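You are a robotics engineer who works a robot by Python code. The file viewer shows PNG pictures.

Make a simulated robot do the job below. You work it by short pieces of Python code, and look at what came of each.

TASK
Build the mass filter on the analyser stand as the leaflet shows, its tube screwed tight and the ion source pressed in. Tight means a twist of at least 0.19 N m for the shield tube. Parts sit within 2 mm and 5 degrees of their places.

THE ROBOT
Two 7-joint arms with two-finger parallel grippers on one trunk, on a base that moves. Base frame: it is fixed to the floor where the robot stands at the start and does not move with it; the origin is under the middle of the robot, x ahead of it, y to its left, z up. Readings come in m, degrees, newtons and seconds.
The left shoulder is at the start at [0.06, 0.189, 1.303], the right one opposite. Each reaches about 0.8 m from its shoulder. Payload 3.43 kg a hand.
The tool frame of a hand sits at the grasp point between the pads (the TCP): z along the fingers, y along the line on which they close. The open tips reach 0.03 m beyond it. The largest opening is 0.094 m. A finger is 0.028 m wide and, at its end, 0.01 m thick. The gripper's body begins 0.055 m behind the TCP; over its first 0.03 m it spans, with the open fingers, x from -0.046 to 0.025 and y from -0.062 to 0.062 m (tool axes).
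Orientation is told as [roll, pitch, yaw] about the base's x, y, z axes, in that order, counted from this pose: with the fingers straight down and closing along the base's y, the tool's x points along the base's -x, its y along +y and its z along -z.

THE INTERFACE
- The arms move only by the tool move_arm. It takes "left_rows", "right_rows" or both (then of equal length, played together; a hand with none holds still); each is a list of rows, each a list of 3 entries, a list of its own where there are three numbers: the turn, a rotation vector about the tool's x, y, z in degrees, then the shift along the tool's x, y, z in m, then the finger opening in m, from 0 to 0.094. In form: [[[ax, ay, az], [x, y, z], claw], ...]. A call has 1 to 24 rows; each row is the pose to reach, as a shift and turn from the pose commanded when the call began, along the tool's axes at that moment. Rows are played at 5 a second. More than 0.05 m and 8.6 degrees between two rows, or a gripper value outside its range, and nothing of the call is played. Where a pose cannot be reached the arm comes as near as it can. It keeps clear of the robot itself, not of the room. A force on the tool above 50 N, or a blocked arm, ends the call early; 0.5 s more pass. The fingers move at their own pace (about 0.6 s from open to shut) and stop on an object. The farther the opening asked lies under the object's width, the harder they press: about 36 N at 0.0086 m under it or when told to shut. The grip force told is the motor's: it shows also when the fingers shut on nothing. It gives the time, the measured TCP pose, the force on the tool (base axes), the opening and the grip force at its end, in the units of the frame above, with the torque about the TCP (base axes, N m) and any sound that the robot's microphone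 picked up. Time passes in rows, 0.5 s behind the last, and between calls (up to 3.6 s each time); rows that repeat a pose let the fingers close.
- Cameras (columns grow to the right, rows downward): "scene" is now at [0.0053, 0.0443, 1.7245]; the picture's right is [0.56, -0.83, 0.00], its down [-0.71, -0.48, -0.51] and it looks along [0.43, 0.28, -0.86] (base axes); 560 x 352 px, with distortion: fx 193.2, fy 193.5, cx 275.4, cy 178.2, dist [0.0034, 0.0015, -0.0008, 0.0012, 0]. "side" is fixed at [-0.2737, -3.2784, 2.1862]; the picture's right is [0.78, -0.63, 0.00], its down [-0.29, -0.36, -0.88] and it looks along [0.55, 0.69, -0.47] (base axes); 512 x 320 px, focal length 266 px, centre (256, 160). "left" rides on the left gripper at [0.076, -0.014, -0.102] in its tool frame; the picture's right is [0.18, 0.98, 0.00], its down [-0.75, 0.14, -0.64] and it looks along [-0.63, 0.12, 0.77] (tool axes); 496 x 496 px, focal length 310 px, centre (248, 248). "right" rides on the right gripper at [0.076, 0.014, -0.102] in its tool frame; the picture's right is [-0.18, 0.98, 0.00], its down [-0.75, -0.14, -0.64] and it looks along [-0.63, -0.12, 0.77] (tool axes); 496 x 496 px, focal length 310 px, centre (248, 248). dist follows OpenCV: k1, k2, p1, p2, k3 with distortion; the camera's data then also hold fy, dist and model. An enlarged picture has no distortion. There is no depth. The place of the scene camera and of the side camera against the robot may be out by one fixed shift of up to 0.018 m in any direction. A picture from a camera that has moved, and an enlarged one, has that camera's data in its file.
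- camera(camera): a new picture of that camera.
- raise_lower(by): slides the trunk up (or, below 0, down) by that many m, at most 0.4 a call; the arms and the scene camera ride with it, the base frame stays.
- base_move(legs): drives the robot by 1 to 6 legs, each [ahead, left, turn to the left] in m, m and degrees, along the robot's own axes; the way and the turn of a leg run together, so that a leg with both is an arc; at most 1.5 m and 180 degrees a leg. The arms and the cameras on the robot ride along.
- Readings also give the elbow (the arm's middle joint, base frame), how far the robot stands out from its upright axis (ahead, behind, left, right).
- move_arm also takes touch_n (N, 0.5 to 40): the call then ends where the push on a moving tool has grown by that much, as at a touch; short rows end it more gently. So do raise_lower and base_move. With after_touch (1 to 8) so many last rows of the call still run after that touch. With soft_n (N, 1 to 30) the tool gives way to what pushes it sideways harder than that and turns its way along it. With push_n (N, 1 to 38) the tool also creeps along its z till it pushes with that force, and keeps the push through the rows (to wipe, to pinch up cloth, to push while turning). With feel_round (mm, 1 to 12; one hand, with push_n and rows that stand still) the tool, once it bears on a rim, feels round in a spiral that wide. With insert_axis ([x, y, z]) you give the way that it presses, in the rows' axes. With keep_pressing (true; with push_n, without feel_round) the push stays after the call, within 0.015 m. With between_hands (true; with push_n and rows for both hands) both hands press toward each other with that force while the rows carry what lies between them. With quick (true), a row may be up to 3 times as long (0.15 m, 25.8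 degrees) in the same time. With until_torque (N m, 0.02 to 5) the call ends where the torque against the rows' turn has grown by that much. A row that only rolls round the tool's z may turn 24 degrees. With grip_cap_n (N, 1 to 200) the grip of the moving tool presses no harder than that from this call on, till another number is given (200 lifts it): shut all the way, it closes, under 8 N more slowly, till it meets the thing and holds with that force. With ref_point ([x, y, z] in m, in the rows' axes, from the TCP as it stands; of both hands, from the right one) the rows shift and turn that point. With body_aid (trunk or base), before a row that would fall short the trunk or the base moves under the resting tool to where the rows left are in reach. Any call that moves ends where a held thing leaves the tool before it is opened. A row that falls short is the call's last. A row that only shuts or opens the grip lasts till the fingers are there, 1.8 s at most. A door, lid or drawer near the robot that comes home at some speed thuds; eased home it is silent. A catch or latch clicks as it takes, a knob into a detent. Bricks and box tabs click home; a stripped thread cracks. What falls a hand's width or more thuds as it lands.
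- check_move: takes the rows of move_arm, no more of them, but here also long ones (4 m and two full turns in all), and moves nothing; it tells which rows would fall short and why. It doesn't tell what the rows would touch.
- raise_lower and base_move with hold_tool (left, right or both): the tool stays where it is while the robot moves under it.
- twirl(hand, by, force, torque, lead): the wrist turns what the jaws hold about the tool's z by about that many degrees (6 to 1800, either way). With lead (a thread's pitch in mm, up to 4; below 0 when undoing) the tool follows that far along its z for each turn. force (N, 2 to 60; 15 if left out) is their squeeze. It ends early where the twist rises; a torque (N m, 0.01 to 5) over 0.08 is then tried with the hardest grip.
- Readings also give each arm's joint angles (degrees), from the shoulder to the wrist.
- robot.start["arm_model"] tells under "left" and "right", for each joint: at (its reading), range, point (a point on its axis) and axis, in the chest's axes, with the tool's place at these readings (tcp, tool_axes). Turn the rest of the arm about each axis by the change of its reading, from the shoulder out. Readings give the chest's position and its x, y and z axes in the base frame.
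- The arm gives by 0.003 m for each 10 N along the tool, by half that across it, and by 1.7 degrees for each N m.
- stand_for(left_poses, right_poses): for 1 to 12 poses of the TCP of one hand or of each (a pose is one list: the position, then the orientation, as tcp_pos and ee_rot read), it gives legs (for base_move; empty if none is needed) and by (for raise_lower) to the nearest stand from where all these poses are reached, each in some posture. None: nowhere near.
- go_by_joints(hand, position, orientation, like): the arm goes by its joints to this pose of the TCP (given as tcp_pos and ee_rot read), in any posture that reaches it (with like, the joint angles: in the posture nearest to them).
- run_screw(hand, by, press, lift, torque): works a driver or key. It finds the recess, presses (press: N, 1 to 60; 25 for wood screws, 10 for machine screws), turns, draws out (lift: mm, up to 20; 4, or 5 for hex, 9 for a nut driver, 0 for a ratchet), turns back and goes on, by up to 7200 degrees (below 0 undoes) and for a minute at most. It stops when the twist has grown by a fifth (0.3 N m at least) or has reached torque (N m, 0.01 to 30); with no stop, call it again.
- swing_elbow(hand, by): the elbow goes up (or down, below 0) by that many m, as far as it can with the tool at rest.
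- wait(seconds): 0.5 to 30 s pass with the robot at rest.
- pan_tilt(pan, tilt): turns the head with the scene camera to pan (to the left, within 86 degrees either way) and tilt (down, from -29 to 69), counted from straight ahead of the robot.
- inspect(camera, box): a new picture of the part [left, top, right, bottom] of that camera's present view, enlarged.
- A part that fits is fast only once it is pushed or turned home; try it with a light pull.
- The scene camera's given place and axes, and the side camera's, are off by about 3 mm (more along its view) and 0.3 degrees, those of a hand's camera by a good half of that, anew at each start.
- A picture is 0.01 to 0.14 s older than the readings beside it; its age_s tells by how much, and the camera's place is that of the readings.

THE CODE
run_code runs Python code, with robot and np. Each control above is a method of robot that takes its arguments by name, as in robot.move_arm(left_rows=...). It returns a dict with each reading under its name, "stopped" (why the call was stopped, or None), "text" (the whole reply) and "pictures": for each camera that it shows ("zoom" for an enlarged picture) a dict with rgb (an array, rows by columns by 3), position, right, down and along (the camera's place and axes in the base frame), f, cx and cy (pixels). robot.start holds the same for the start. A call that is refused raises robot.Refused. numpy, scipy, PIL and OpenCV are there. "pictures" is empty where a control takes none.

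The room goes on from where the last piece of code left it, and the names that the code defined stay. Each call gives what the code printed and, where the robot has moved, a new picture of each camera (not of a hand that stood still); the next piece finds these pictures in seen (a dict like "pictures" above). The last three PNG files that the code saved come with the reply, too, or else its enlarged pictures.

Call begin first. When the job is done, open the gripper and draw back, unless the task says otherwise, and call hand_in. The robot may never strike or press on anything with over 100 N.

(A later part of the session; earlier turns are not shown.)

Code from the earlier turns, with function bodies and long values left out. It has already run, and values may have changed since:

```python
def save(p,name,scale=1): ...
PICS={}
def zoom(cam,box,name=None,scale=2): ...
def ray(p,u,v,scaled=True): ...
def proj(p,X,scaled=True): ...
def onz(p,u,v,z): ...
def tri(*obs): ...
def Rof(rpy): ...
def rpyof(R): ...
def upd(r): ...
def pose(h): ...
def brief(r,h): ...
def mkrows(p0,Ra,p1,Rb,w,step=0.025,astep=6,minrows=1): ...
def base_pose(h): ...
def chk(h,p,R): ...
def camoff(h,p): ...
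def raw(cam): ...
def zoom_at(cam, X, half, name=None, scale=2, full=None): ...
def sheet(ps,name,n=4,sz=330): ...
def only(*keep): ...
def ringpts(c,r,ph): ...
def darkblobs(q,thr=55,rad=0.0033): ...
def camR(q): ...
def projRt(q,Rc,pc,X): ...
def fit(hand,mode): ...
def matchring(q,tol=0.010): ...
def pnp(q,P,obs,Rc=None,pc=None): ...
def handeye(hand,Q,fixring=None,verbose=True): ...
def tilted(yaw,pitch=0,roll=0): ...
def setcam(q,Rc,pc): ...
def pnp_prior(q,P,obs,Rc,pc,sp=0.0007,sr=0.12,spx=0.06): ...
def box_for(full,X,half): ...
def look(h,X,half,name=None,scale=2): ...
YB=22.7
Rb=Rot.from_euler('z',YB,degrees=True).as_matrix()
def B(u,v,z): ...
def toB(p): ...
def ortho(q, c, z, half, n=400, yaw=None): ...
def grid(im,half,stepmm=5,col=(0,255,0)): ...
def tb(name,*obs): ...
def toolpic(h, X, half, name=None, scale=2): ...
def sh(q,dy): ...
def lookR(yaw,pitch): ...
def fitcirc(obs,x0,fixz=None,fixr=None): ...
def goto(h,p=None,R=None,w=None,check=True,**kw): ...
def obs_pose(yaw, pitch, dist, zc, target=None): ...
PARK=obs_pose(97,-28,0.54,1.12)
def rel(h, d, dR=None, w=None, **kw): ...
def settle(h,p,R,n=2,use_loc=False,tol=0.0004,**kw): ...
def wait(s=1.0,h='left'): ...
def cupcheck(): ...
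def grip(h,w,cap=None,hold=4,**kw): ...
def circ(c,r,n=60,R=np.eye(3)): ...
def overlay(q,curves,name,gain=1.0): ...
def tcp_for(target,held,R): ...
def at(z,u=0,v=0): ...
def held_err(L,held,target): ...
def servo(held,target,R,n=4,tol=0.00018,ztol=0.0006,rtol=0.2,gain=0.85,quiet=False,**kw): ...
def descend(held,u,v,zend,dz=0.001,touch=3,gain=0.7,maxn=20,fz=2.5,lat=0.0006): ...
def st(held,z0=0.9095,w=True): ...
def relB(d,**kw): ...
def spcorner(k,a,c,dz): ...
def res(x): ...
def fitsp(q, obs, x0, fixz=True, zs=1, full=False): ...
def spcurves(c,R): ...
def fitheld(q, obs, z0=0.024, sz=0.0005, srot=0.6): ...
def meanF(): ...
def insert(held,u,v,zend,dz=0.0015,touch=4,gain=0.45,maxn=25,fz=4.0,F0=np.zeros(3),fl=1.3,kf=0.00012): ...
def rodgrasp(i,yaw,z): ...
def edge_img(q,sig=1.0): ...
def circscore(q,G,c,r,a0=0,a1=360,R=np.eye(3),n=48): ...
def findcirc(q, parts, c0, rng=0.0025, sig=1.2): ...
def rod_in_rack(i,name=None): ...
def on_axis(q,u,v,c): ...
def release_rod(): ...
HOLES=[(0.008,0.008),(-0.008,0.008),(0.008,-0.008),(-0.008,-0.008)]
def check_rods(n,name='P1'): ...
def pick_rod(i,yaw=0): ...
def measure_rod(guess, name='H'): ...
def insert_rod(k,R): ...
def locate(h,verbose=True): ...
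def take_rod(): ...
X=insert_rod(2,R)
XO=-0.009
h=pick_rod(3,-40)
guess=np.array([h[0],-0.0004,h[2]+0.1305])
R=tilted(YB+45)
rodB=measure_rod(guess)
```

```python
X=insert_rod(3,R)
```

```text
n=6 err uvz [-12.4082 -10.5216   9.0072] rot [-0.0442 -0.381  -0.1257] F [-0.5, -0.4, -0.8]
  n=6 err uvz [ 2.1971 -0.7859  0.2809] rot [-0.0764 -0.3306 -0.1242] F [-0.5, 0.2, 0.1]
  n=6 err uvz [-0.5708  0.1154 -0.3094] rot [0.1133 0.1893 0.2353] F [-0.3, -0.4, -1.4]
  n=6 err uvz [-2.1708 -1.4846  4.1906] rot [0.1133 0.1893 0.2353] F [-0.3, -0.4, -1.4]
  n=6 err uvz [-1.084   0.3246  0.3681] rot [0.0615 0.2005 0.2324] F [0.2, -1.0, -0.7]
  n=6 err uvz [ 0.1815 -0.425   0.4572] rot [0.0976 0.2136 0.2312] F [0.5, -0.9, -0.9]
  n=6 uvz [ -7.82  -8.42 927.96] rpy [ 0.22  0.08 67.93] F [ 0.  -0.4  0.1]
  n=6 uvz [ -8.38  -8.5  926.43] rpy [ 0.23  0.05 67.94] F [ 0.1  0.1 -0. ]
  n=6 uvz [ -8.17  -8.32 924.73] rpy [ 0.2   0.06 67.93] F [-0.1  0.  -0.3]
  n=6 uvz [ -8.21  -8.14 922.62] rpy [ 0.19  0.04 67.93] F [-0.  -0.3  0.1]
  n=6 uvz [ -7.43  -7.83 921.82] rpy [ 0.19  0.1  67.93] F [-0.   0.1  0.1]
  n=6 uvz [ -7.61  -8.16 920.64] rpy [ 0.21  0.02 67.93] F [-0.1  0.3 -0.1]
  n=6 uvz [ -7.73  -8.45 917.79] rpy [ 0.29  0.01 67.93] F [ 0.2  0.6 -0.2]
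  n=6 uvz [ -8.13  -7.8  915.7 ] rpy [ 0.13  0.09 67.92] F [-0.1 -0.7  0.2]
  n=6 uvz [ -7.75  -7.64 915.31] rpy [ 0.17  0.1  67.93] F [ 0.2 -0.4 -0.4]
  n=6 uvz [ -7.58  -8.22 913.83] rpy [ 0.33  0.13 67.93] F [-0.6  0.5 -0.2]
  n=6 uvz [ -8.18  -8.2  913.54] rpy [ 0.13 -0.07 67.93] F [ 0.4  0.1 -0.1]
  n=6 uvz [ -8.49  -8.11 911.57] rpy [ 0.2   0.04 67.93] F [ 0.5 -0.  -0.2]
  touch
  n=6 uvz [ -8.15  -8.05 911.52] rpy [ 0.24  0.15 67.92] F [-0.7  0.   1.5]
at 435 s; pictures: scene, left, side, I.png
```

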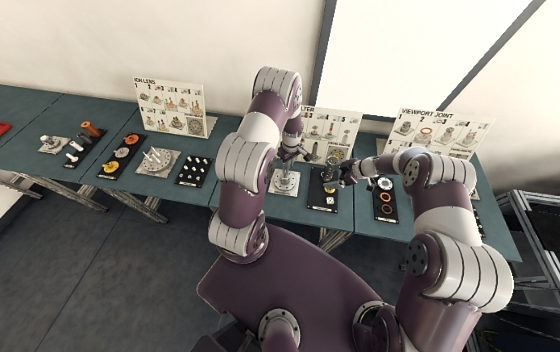

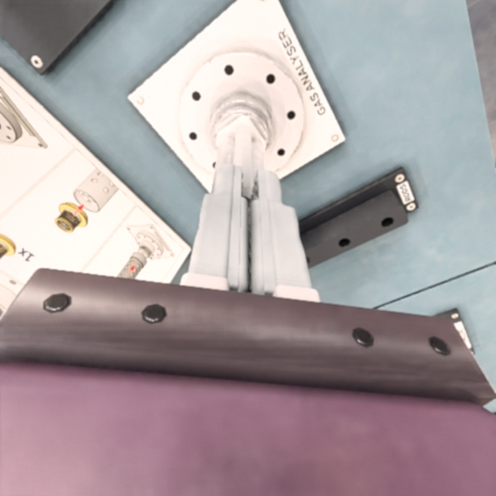

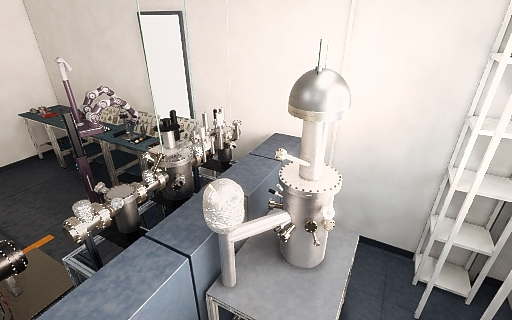

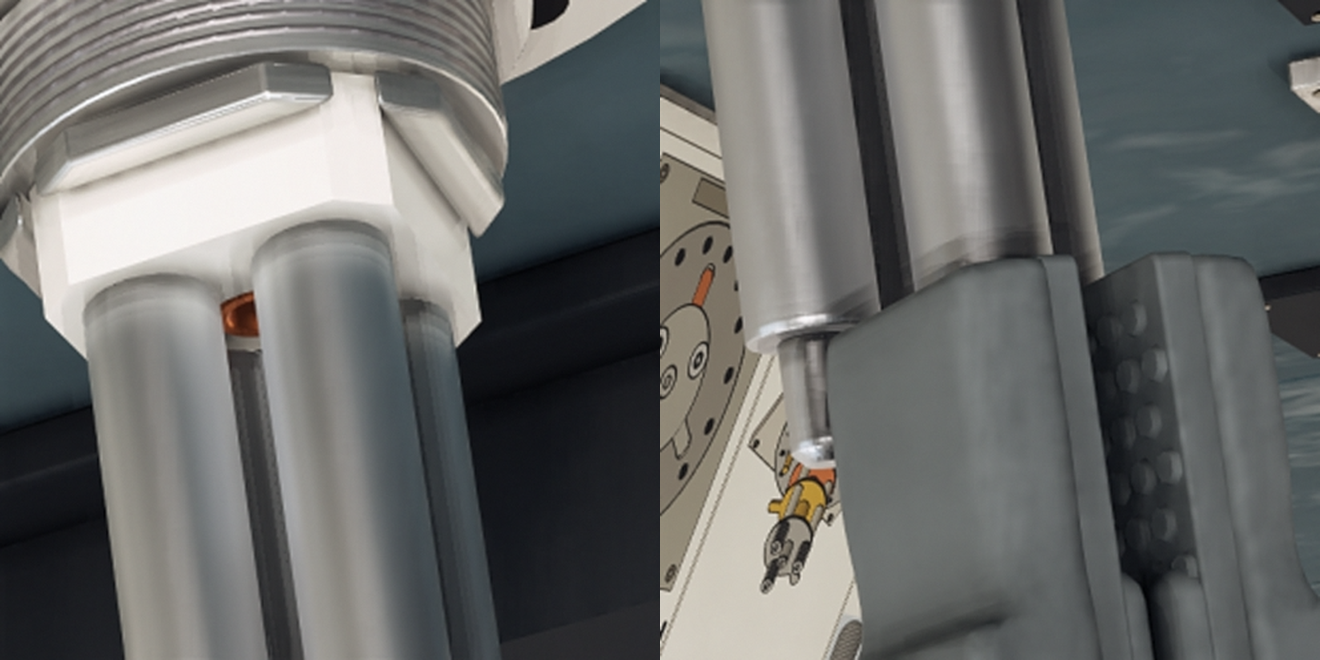

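```python
assert X[2]<0.9128
r=relB([0,0,0.6],step=0.0005,hold=2,verbose=False); st(rodB,w=False)
r=grip('left',0.016,hold=5)
r=relB([-4,-4,22],step=0.003,hold=3,touch_n=3)
r=goto('left',B(0,0,1.095),tilted(YB),w=0.06,hold=2)
check_rods(4)
```

```text
n=6 held uvz [ -8.14  -8.04 911.47] rpy [ 0.11 -0.04 67.93] F [ 0.2 -0.1  0. ] T [ 0.02 -0.06  0.  ] w 0.0055
t=436.9 left p=[0.4444, 0.2723, 1.0627] rot=[0.1, 0.0, 68.0] F=[-0.6, -0.1, -0.1] T=[-0.01, -0.01, -0.01] w=0.0153 g=0.1 stop=None
t=439.3 left p=[0.4427, 0.2668, 1.0854] rot=[0.1, 0.0, 68.0] F=[0.4, 0.0, 0.1] T=[0.03, 0.02, 0.01] w=0.0153 g=0.0 stop=None
t=441.4 left p=[0.4523, 0.2899, 1.0956] rot=[-0.2, 0.3, 22.5] F=[0.3, 0.2, -0.3] T=[0.0, 0.0, -0.01] w=0.0603 g=0.0 stop=None
 loc left: n=6 e=0.019 tcp=[ 452.   290.6 1094.9] rpy=[-0.16  0.27 22.49] (read [ 452.3  289.9 1095.6])
  rod top [   7.8772    8.2248 1043.    ] score 10.7
  rod top [  -7.9793    8.49   1043.    ] score 8.7
  rod top [   7.7962   -7.9689 1043.    ] score 10.3
  rod top [  -7.8389   -7.7964 1043.    ] score 8.5
at 441 s; pictures: scene, left, side, P1.png, P1r.png
```

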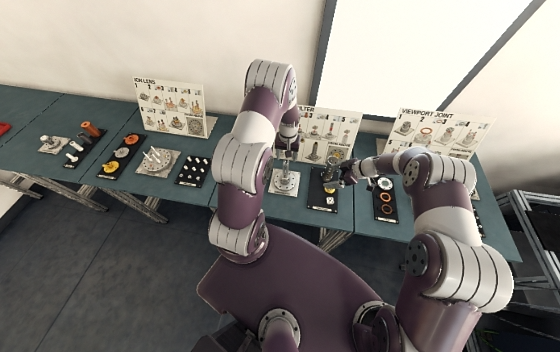

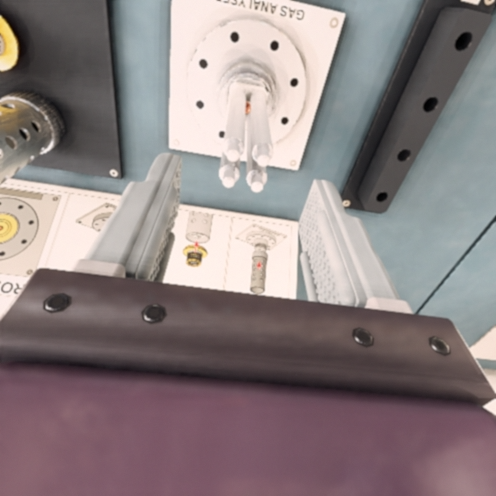

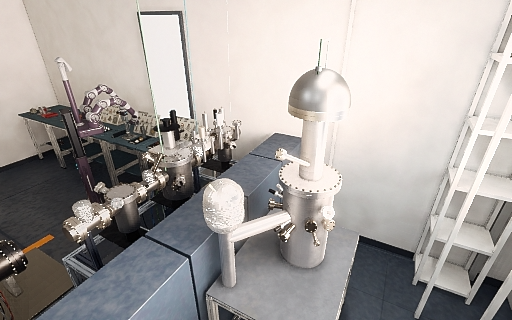

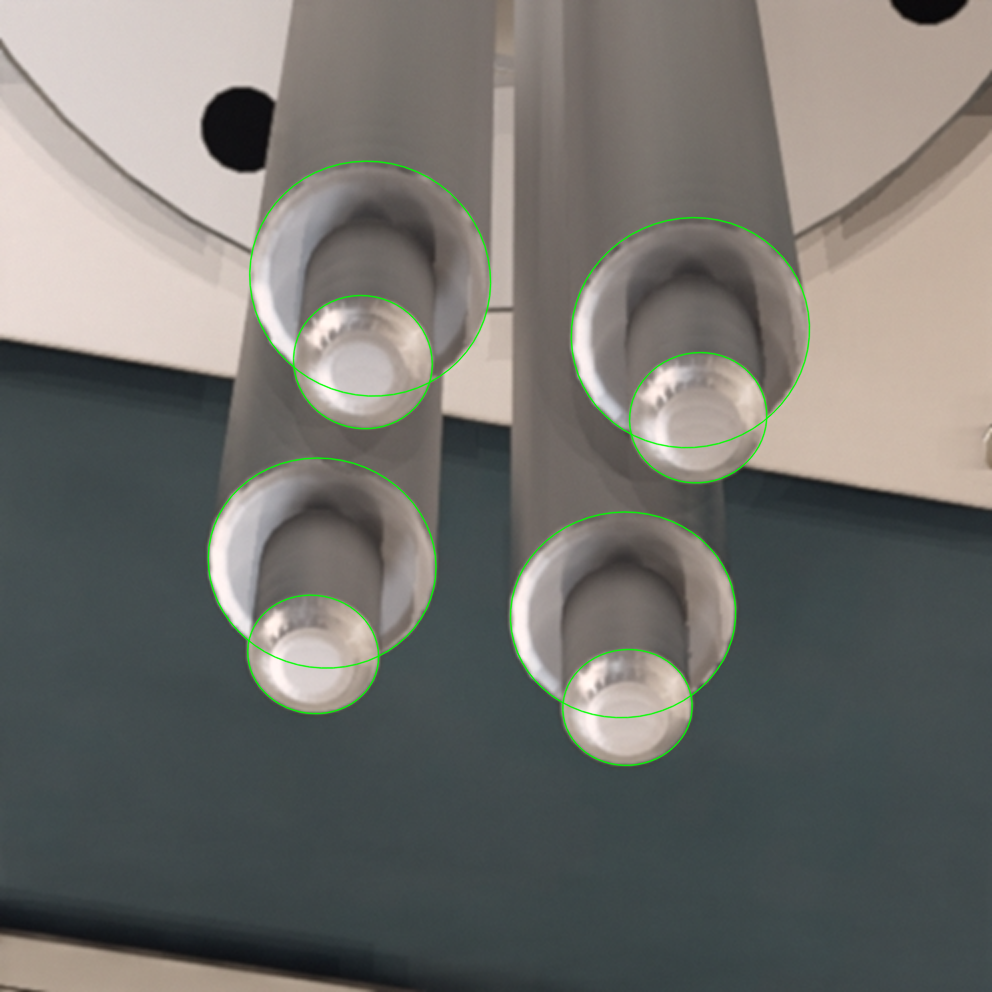

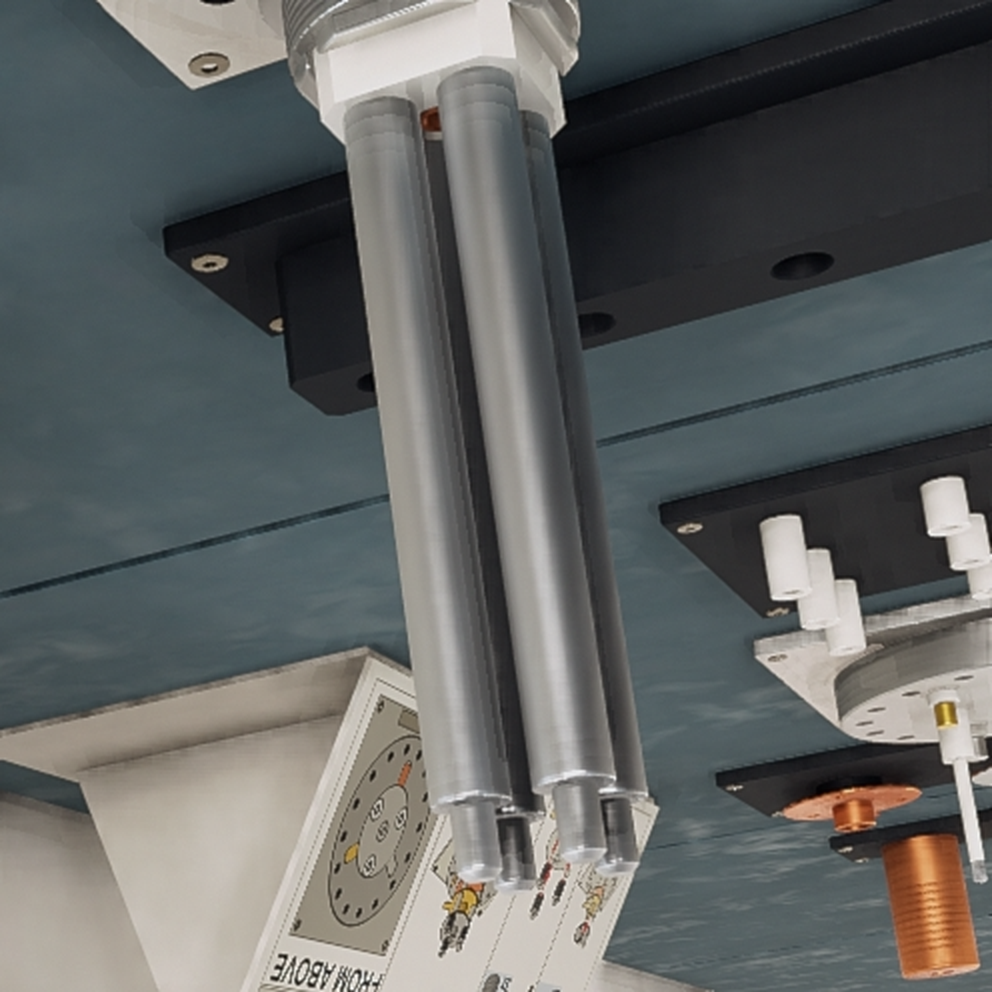

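```python
r=goto('right',*PARK,hold=1)
SP2=np.array([0.4803,0.0415,0.871]); Y2=33.3
r=goto('left',B(-0.05,-0.10,1.11),tilted(Y2),w=0.046)
r=goto('left',[SP2[0],SP2[1],1.04],tilted(Y2))
r=goto('left',[SP2[0],SP2[1],0.935],tilted(Y2),hold=3,step=0.015)
S1=look('left',SP2,0.032,'S1')
```

```text
t=443.8 right p=[0.5149, -0.1292, 1.0624] rot=[0.1, -27.9, 96.8] F=[-0.3, 0.1, 0.4] T=[-0.03, -0.03, 0.01] w=0.0942 g=0.1 stop=None
t=445.9 left p=[0.4465, 0.1778, 1.1098] rot=[0.2, 0.0, 33.3] F=[-0.2, 0.3, 0.3] T=[0.01, -0.01, -0.01] w=0.0461 g=0.1 stop=None
t=447.9 left p=[0.4795, 0.0401, 1.0397] rot=[0.3, -0.1, 33.3] F=[-0.4, -1.2, 0.4] T=[0.03, 0.01, -0.05] w=0.0461 g=0.0 stop=None
t=450.0 left p=[0.479, 0.0402, 0.935] rot=[0.3, -0.1, 33.3] F=[-0.7, -0.7, 0.3] T=[-0.02, -0.01, -0.05] w=0.0461 g=0.1 stop=None
 loc left: n=1 e=0.000 tcp=[479.   40.2 935. ] rpy=[ 0.3 -0.1 33.3] (read [479.   40.2 935. ])
at 450 s; pictures: scene, right, left, side, S1.png
```

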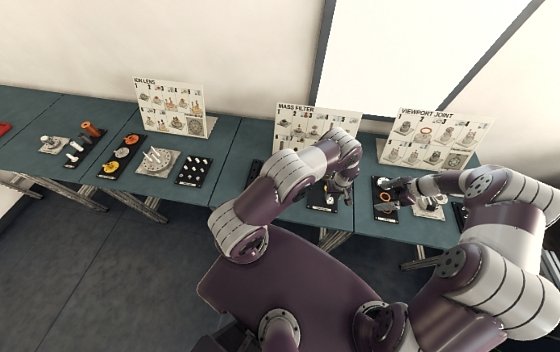

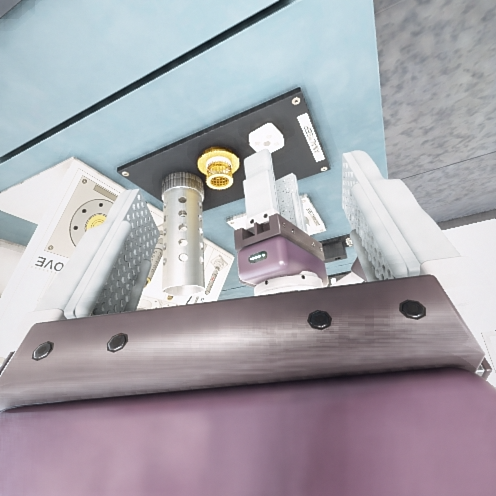

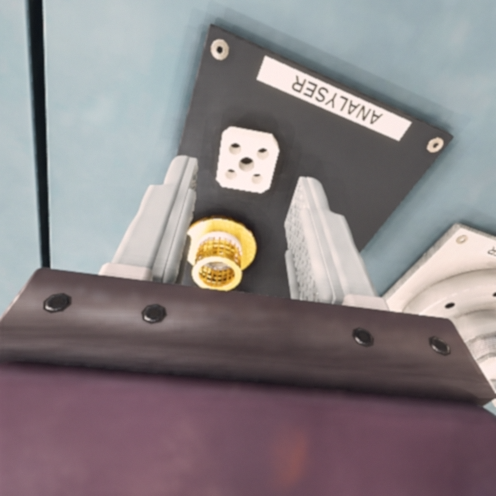

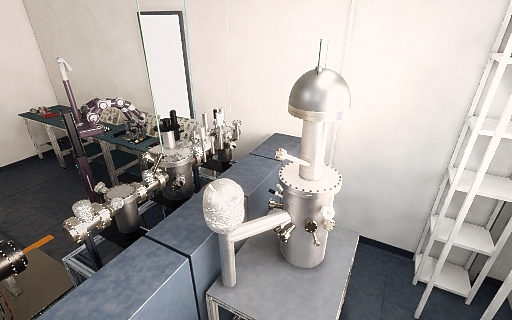

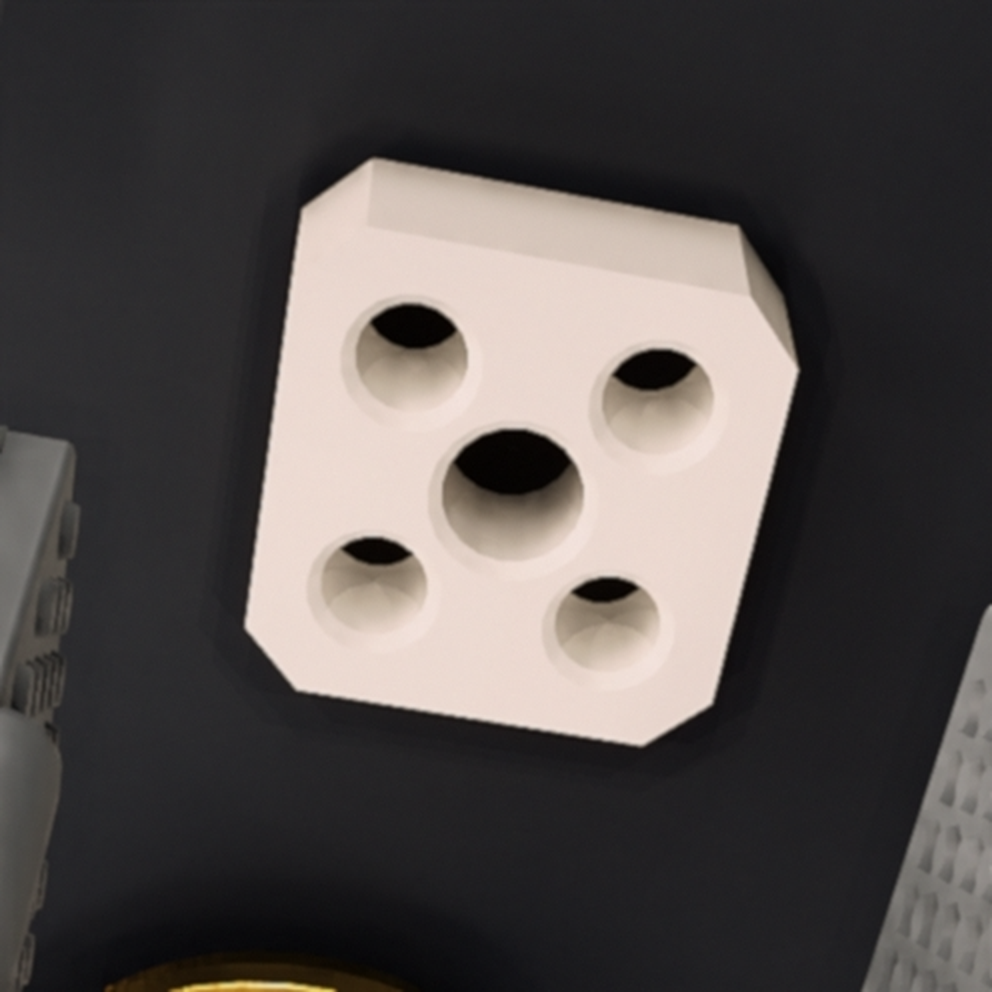

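```python
x=fitsp(S1,[(0,0,367,225),(1,0,751,295),(2,0,799,369),(3,0,714,704),(4,0,643,746),(5,0,296,690),(6,0,245,627),(0,1,373,158),(1,1,738,225),(7,1,302,209)],[*SP2,Y2])
SP2=x[:3].copy()
L=locate('left'); d=np.array([SP2[0],SP2[1],0.893])-L['t']; print(d)
r=rel('left',d,dR=[-0.2,-0.05,x[3]-rpyof(L['R'])[2]],touch_n=4,step=0.004,hold=2)
S2=toolpic('left',[0,0,0.024],0.032,'S2')
```

```text
spacer [479.8548  42.6299 870.999 ] 33.36029342506035 rms 0.729823961949905
[ 0.0009  0.0024 -0.042 ]
t=452.9 left p=[0.4798, 0.0444, 0.8923] rot=[-0.1, 0.0, 33.3] F=[-0.1, -0.5, -0.3] T=[0.0, 0.0, -0.01] w=0.0461 g=0.0 stop=None
at 453 s; pictures: scene, left, side, S2.png
```

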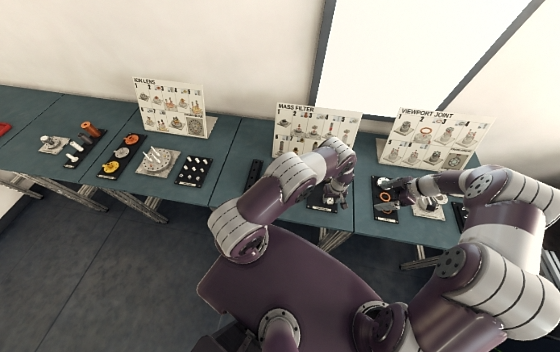

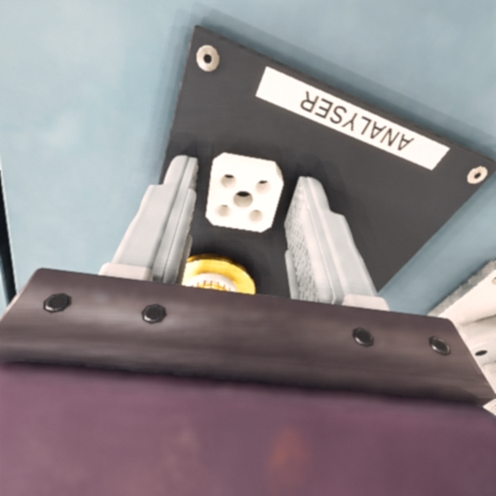

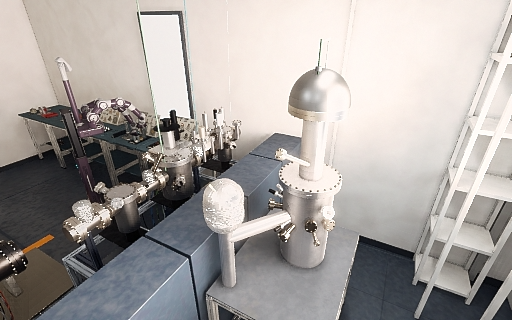

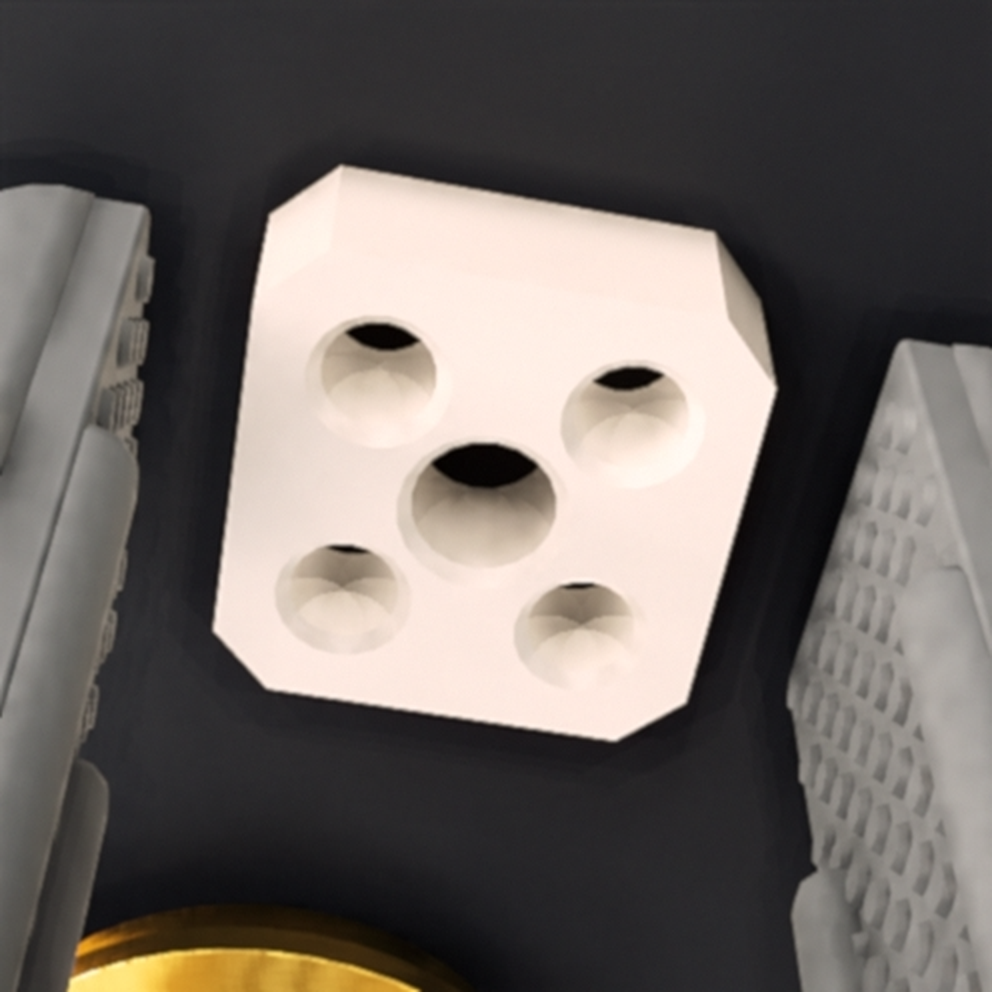

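```python
r=grip('left',0.0,cap=16,hold=6)
assert 0.028<r['left_width']<0.034
r=rel('left',[0,0,0.02],step=0.005,hold=1)
S3=toolpic('left',[0,0,0.024],0.026,'S3')
```

```text
t=455.1 left p=[0.4802, 0.0445, 0.8924] rot=[0.1, 0.1, 33.4] F=[0.2, -0.3, -1.1] T=[-0.02, 0.05, 0.03] w=0.0317 g=15.0 stop=None
t=456.3 left p=[0.4801, 0.0424, 0.9124] rot=[0.1, 0.2, 33.4] F=[-0.1, -0.3, 0.5] T=[-0.01, 0.0, -0.01] w=0.0317 g=15.2 stop=None
at 456 s; pictures: scene, left, side, S3.png
```

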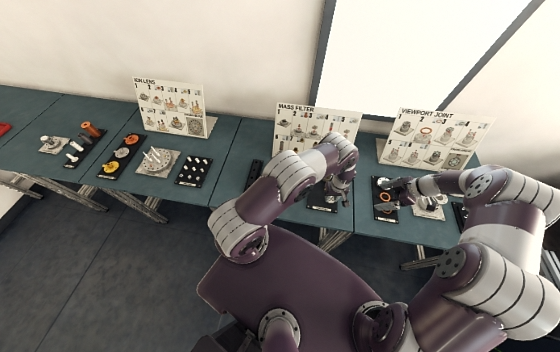

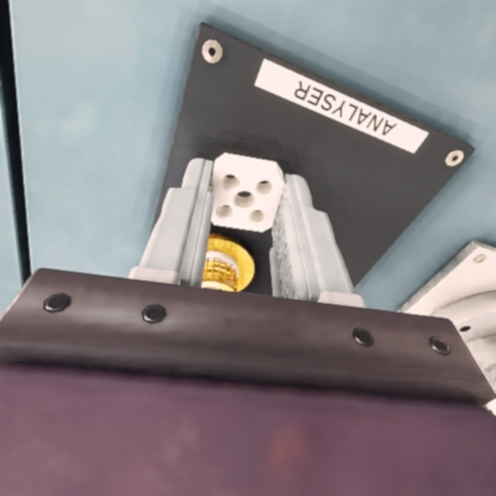

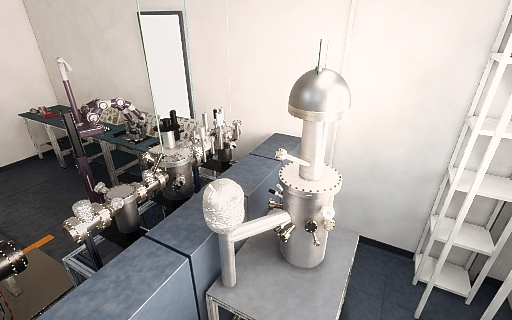

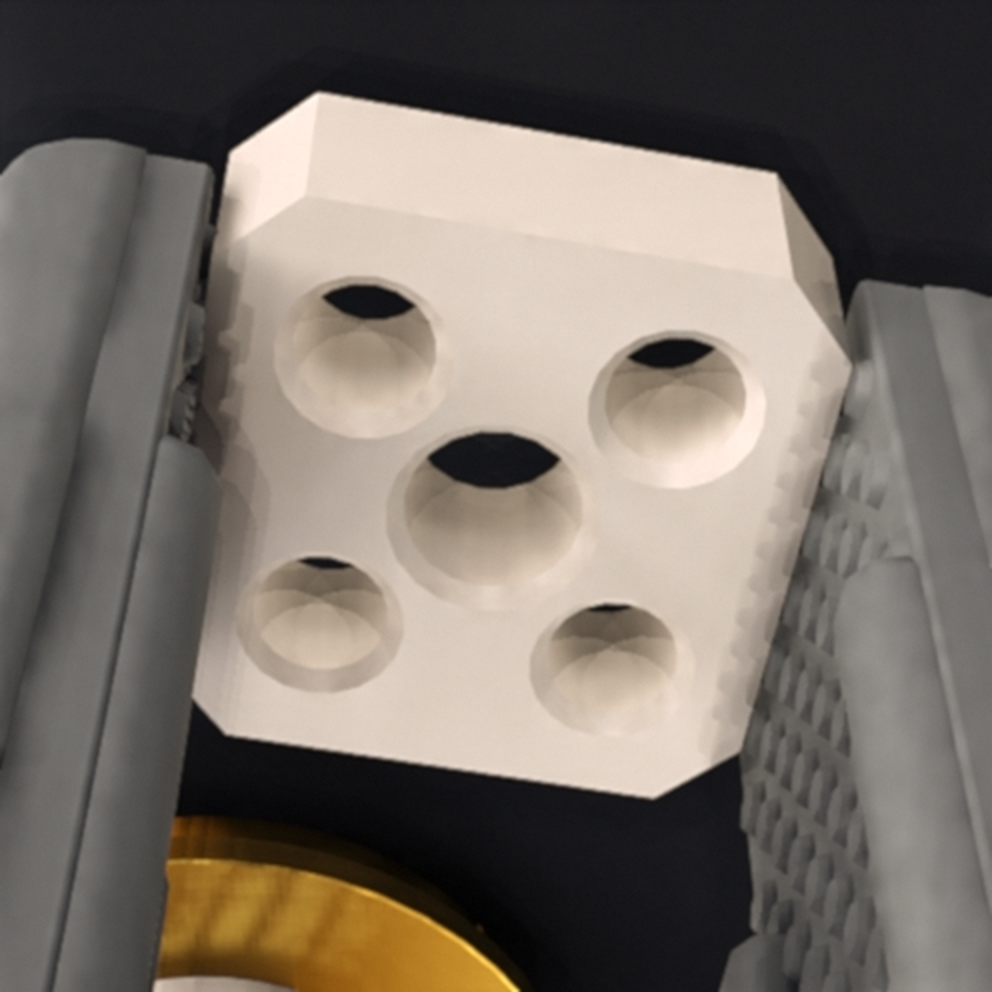

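```python
ob=[(0,0,306,195),(1,0,793,278),(2,0,851,365),(3,0,738,756),(4,0,654,799),(5,0,227,735),(0,1,318,92),(1,1,776,172),(7,1,229,153),(2,1,832,257)]
S3=PICS['S3']
spT,spR=fitheld(S3,ob,z0=0.0215,sz=0.001)
spB=spT+spR@[0,0,-0.012]
RSp=Rb@spR.T
r=rel('left',[0,0,0.10],step=0.02)
r=goto('left',B(-0.07,-0.16,1.11),RSp)
p=tcp_for(at(1.07),spB,RSp)
r=goto('left',p,RSp,hold=1,step=0.02)
OBS2=obs_pose(97,-42,0.34,1.085)
r=goto('right',*OBS2,hold=1)
L=servo(spB,at(1.056,0,0.0002),RSp,touch_n=3,rtol=0.45,tol=0.0008,ztol=0.001,gain=0.7,n=2)
L=servo(spB,at(1.0485,0,0.0002),RSp,touch_n=3,rtol=0.45,tol=0.0004,ztol=0.001,gain=0.6,n=4)
q=look('left',at(1.05),0.03,'P1')
q2=look('right',at(1.045),0.035,'P1r')
overlay(q2,spcurves(q['t']+q['R']@spT,q['R']@spR)+[circ(at(1.033,u,v),0.006) for u,v in HOLES],'o1')
```

```text
top centre in tool [ 0.0765 -0.1681 21.3686] rot [ 0.0365 -0.3013 -0.0244] rms 1.055483943307311
t=457.8 left p=[0.4806, 0.0429, 1.0138] rot=[0.1, 0.2, 33.4] F=[-0.7, -0.2, 0.2] T=[-0.01, -0.01, 0.01] w=0.0317 g=15.3 stop=None
t=459.3 left p=[0.4487, 0.1169, 1.1109] rot=[0.3, 0.1, 22.8] F=[-0.1, 0.3, 0.7] T=[-0.01, 0.01, 0.0] w=0.0317 g=14.6 stop=None
t=461.7 left p=[0.4489, 0.2912, 1.1024] rot=[0.1, 0.2, 22.7] F=[0.3, 0.4, 0.4] T=[0.0, -0.01, 0.02] w=0.0317 g=15.5 stop=None
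t=464.2 right p=[0.489, 0.0771, 1.0584] rot=[-0.1, -42.0, 97.1] F=[0.1, -0.4, 0.4] T=[0.04, 0.01, 0.04] w=0.0942 g=0.1 stop=None
  n=6 err uvz [-2.1022  1.7759 13.4177] rot [ 0.0658  0.1272 -0.04  ] F [-0.9, 0.4, -0.6]
  n=7 err uvz [ 1.2041 -0.8325  1.6302] rot [ 0.0654  0.1336 -0.047 ] F [-0.4, 1.1, -0.5]
  n=7 err uvz [-0.2638 -1.3184  0.3767] rot [ 0.0888  0.1249 -0.0432] F [-0.2, 0.1, -0.5]
  n=7 err uvz [-0.2638 -1.3184  7.8767] rot [ 0.0888  0.1249 -0.0432] F [-0.2, 0.1, -0.5]
  n=7 err uvz [-0.1736 -0.8625  0.1121] rot [ 0.0933  0.13   -0.0264] F [0.5, -0.3, 0.3]
  n=6 err uvz [ 0.1363  0.3348 -0.1077] rot [ 0.0694  0.1354 -0.0374] F [-0.2, -0.1, -1.6]
at 469 s; pictures: scene, right, left, side, P1.png, P1r.png, o1.png
```

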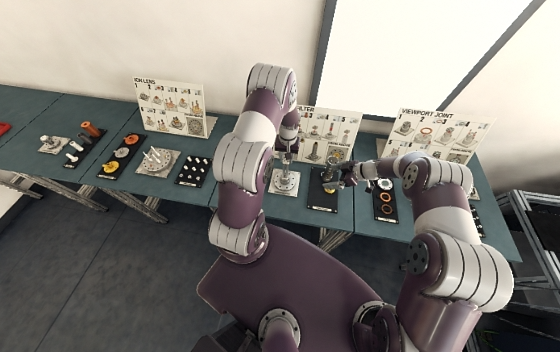

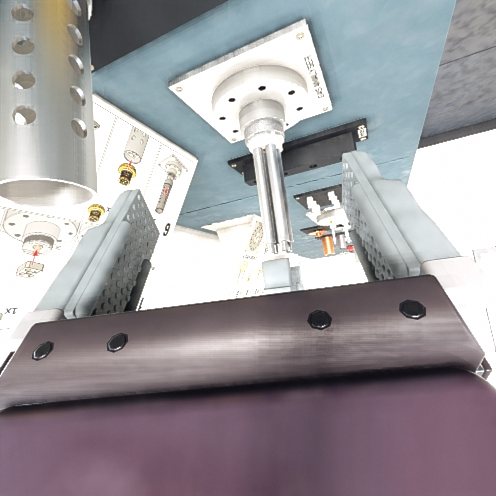

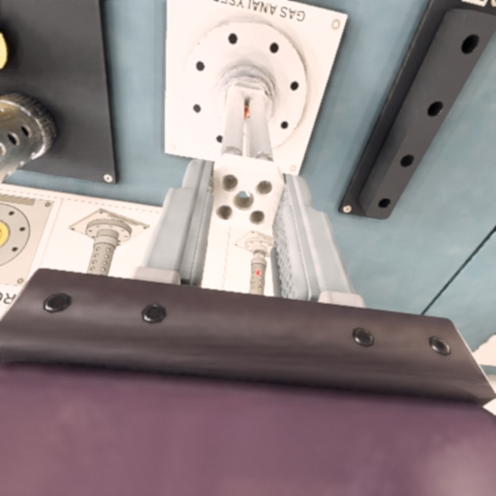

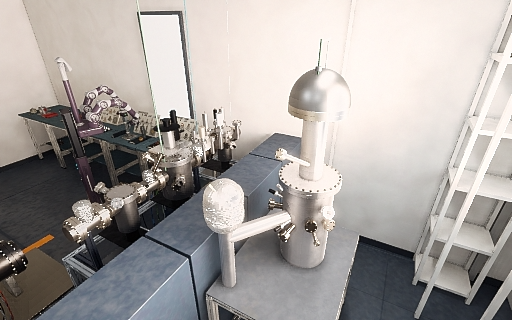

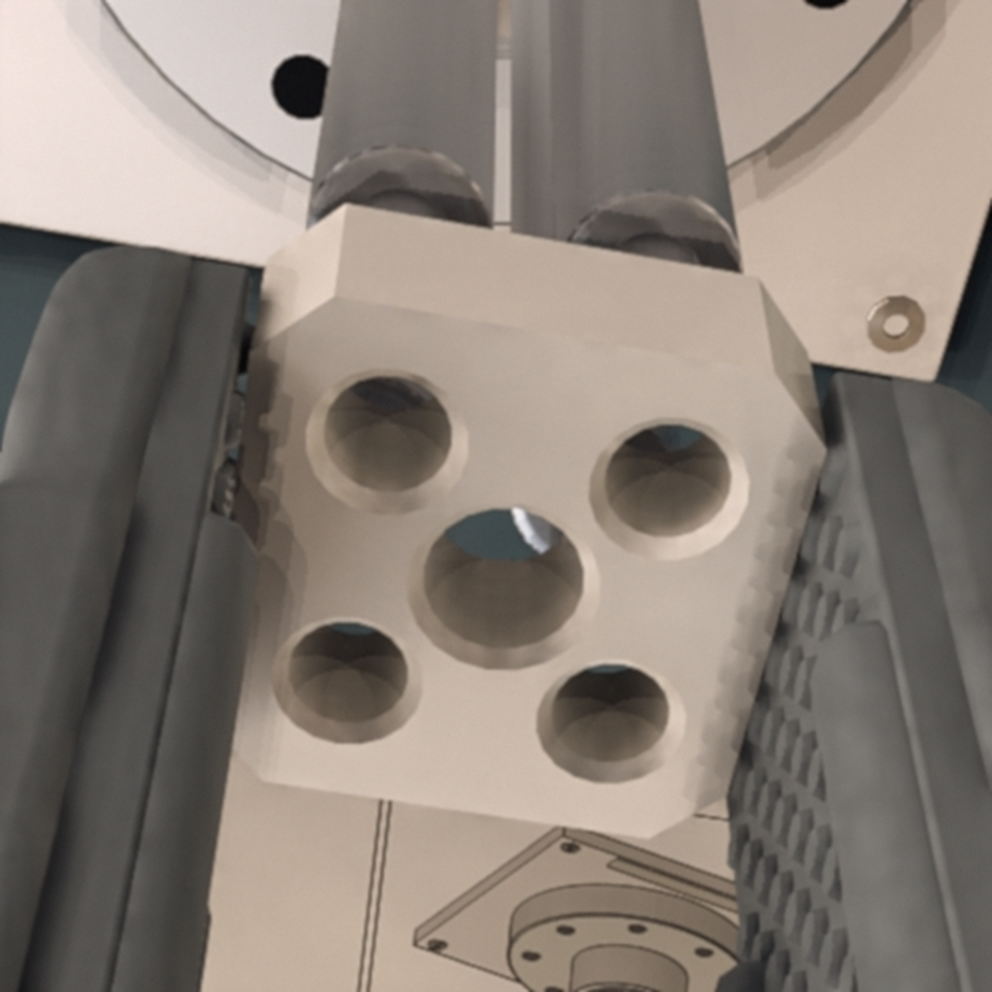

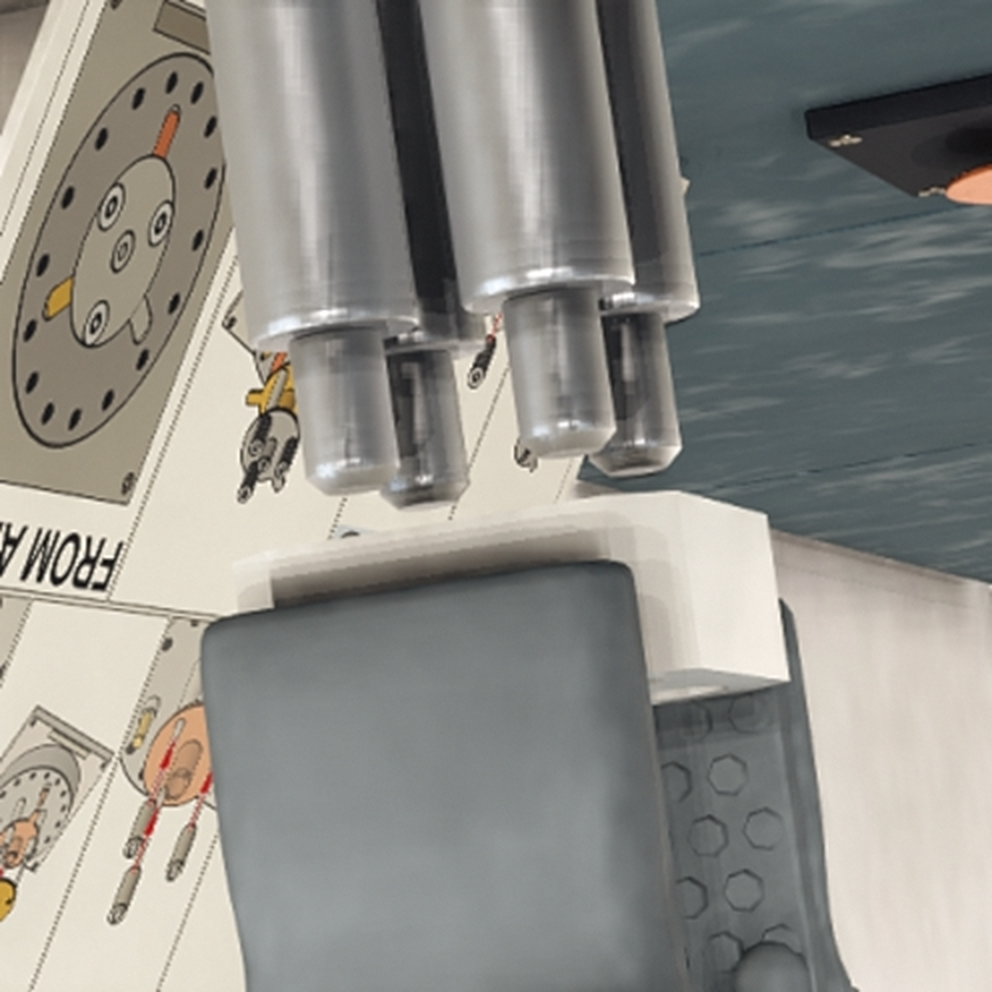

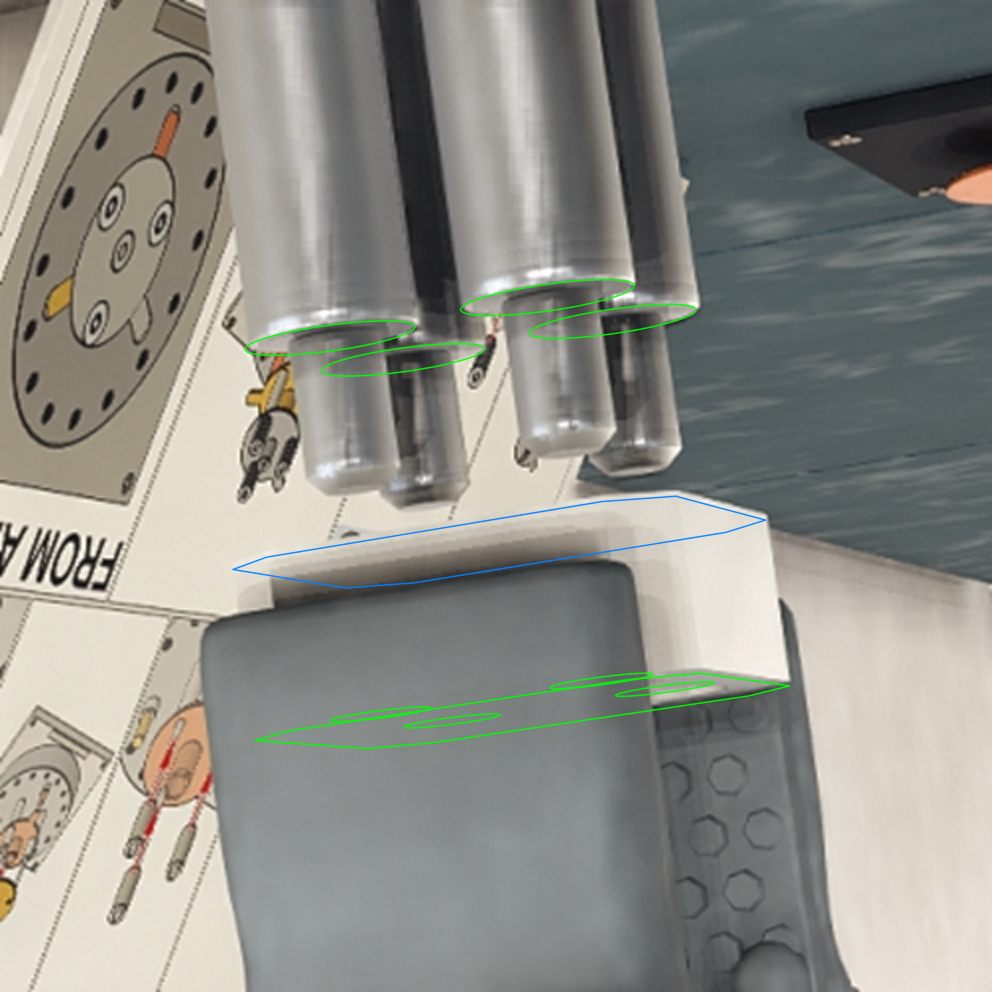

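```python
L=insert(spB,0.0,0.0002,1.0315,F0=np.array([0,0,-0.3]),fz=3.0,fl=1.2,touch=4,maxn=20)
q=look('left',at(1.045),0.03,'P1')
q2=look('right',at(1.035),0.035,'P1r')
```

```text
n=6 uvz [   0.14    0.53 1048.39] rpy [ 0.03  0.44 22.69] F [-0.2 -0.3  0.3]
  n=6 uvz [  -0.1     0.45 1045.56] rpy [ 0.07  0.49 22.69] F [ 0.1 -0.   0.1]
  n=6 uvz [  -0.36    0.72 1044.04] rpy [ 0.06  0.43 22.69] F [-0.1  0.1  0. ]
  n=7 uvz [   0.02   -0.11 1043.19] rpy [ 0.14  0.43 22.73] F [0.2 0.2 0.1]
  n=6 uvz [   0.42    0.15 1041.95] rpy [ 0.1   0.44 22.7 ] F [-0.1  0.1  0. ]
  n=6 uvz [   0.33    0.39 1039.44] rpy [ 0.07  0.45 22.69] F [ 0.1 -0.2 -0.2]
  n=7 uvz [   0.71   -0.5  1038.16] rpy [ 0.12  0.39 22.72] F [-0.1  0.1 -0. ]
  n=7 uvz [   0.01   -0.38 1036.84] rpy [ 0.1   0.43 22.71] F [-0.1  0.1 -0.2]
  n=6 uvz [  -0.25    0.85 1034.92] rpy [ 0.03  0.45 22.69] F [ 0.  -0.2 -0. ]
  n=7 uvz [  -0.14   -0.11 1034.48] rpy [ 0.1   0.45 22.72] F [0.1 0.2 0.3]
  n=7 uvz [  -0.86   -0.18 1033.35] rpy [ 0.12  0.36 22.72] F [0.3 0.1 0.7]
  touch
  n=7 uvz [  -0.1    -0.14 1033.32] rpy [ 0.13  0.39 22.72] F [-0.3  0.1  0.8]
  touch
  n=7 uvz [   0.47   -0.52 1033.34] rpy [ 0.12  0.42 22.72] F [-0.4  0.4  0.5]
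  touch
  n=6 uvz [   0.53   -0.84 1033.36] rpy [ 0.1  0.4 22.7] F [-0.1  0.3  0.5]
  touch
  n=7 uvz [   0.38   -0.69 1033.32] rpy [ 0.13  0.38 22.72] F [-0.3  0.4  0.7]
  touch
  n=6 uvz [   0.41    0.03 1033.39] rpy [ 0.06  0.45 22.7 ] F [-0.5 -0.   0.7]
  n=6 uvz [  -0.27    0.56 1033.33] rpy [ 0.02  0.27 22.71] F [ 0.  -0.1  3.1]
at 498 s; pictures: scene, left, side, P1.png, P1r.png
```

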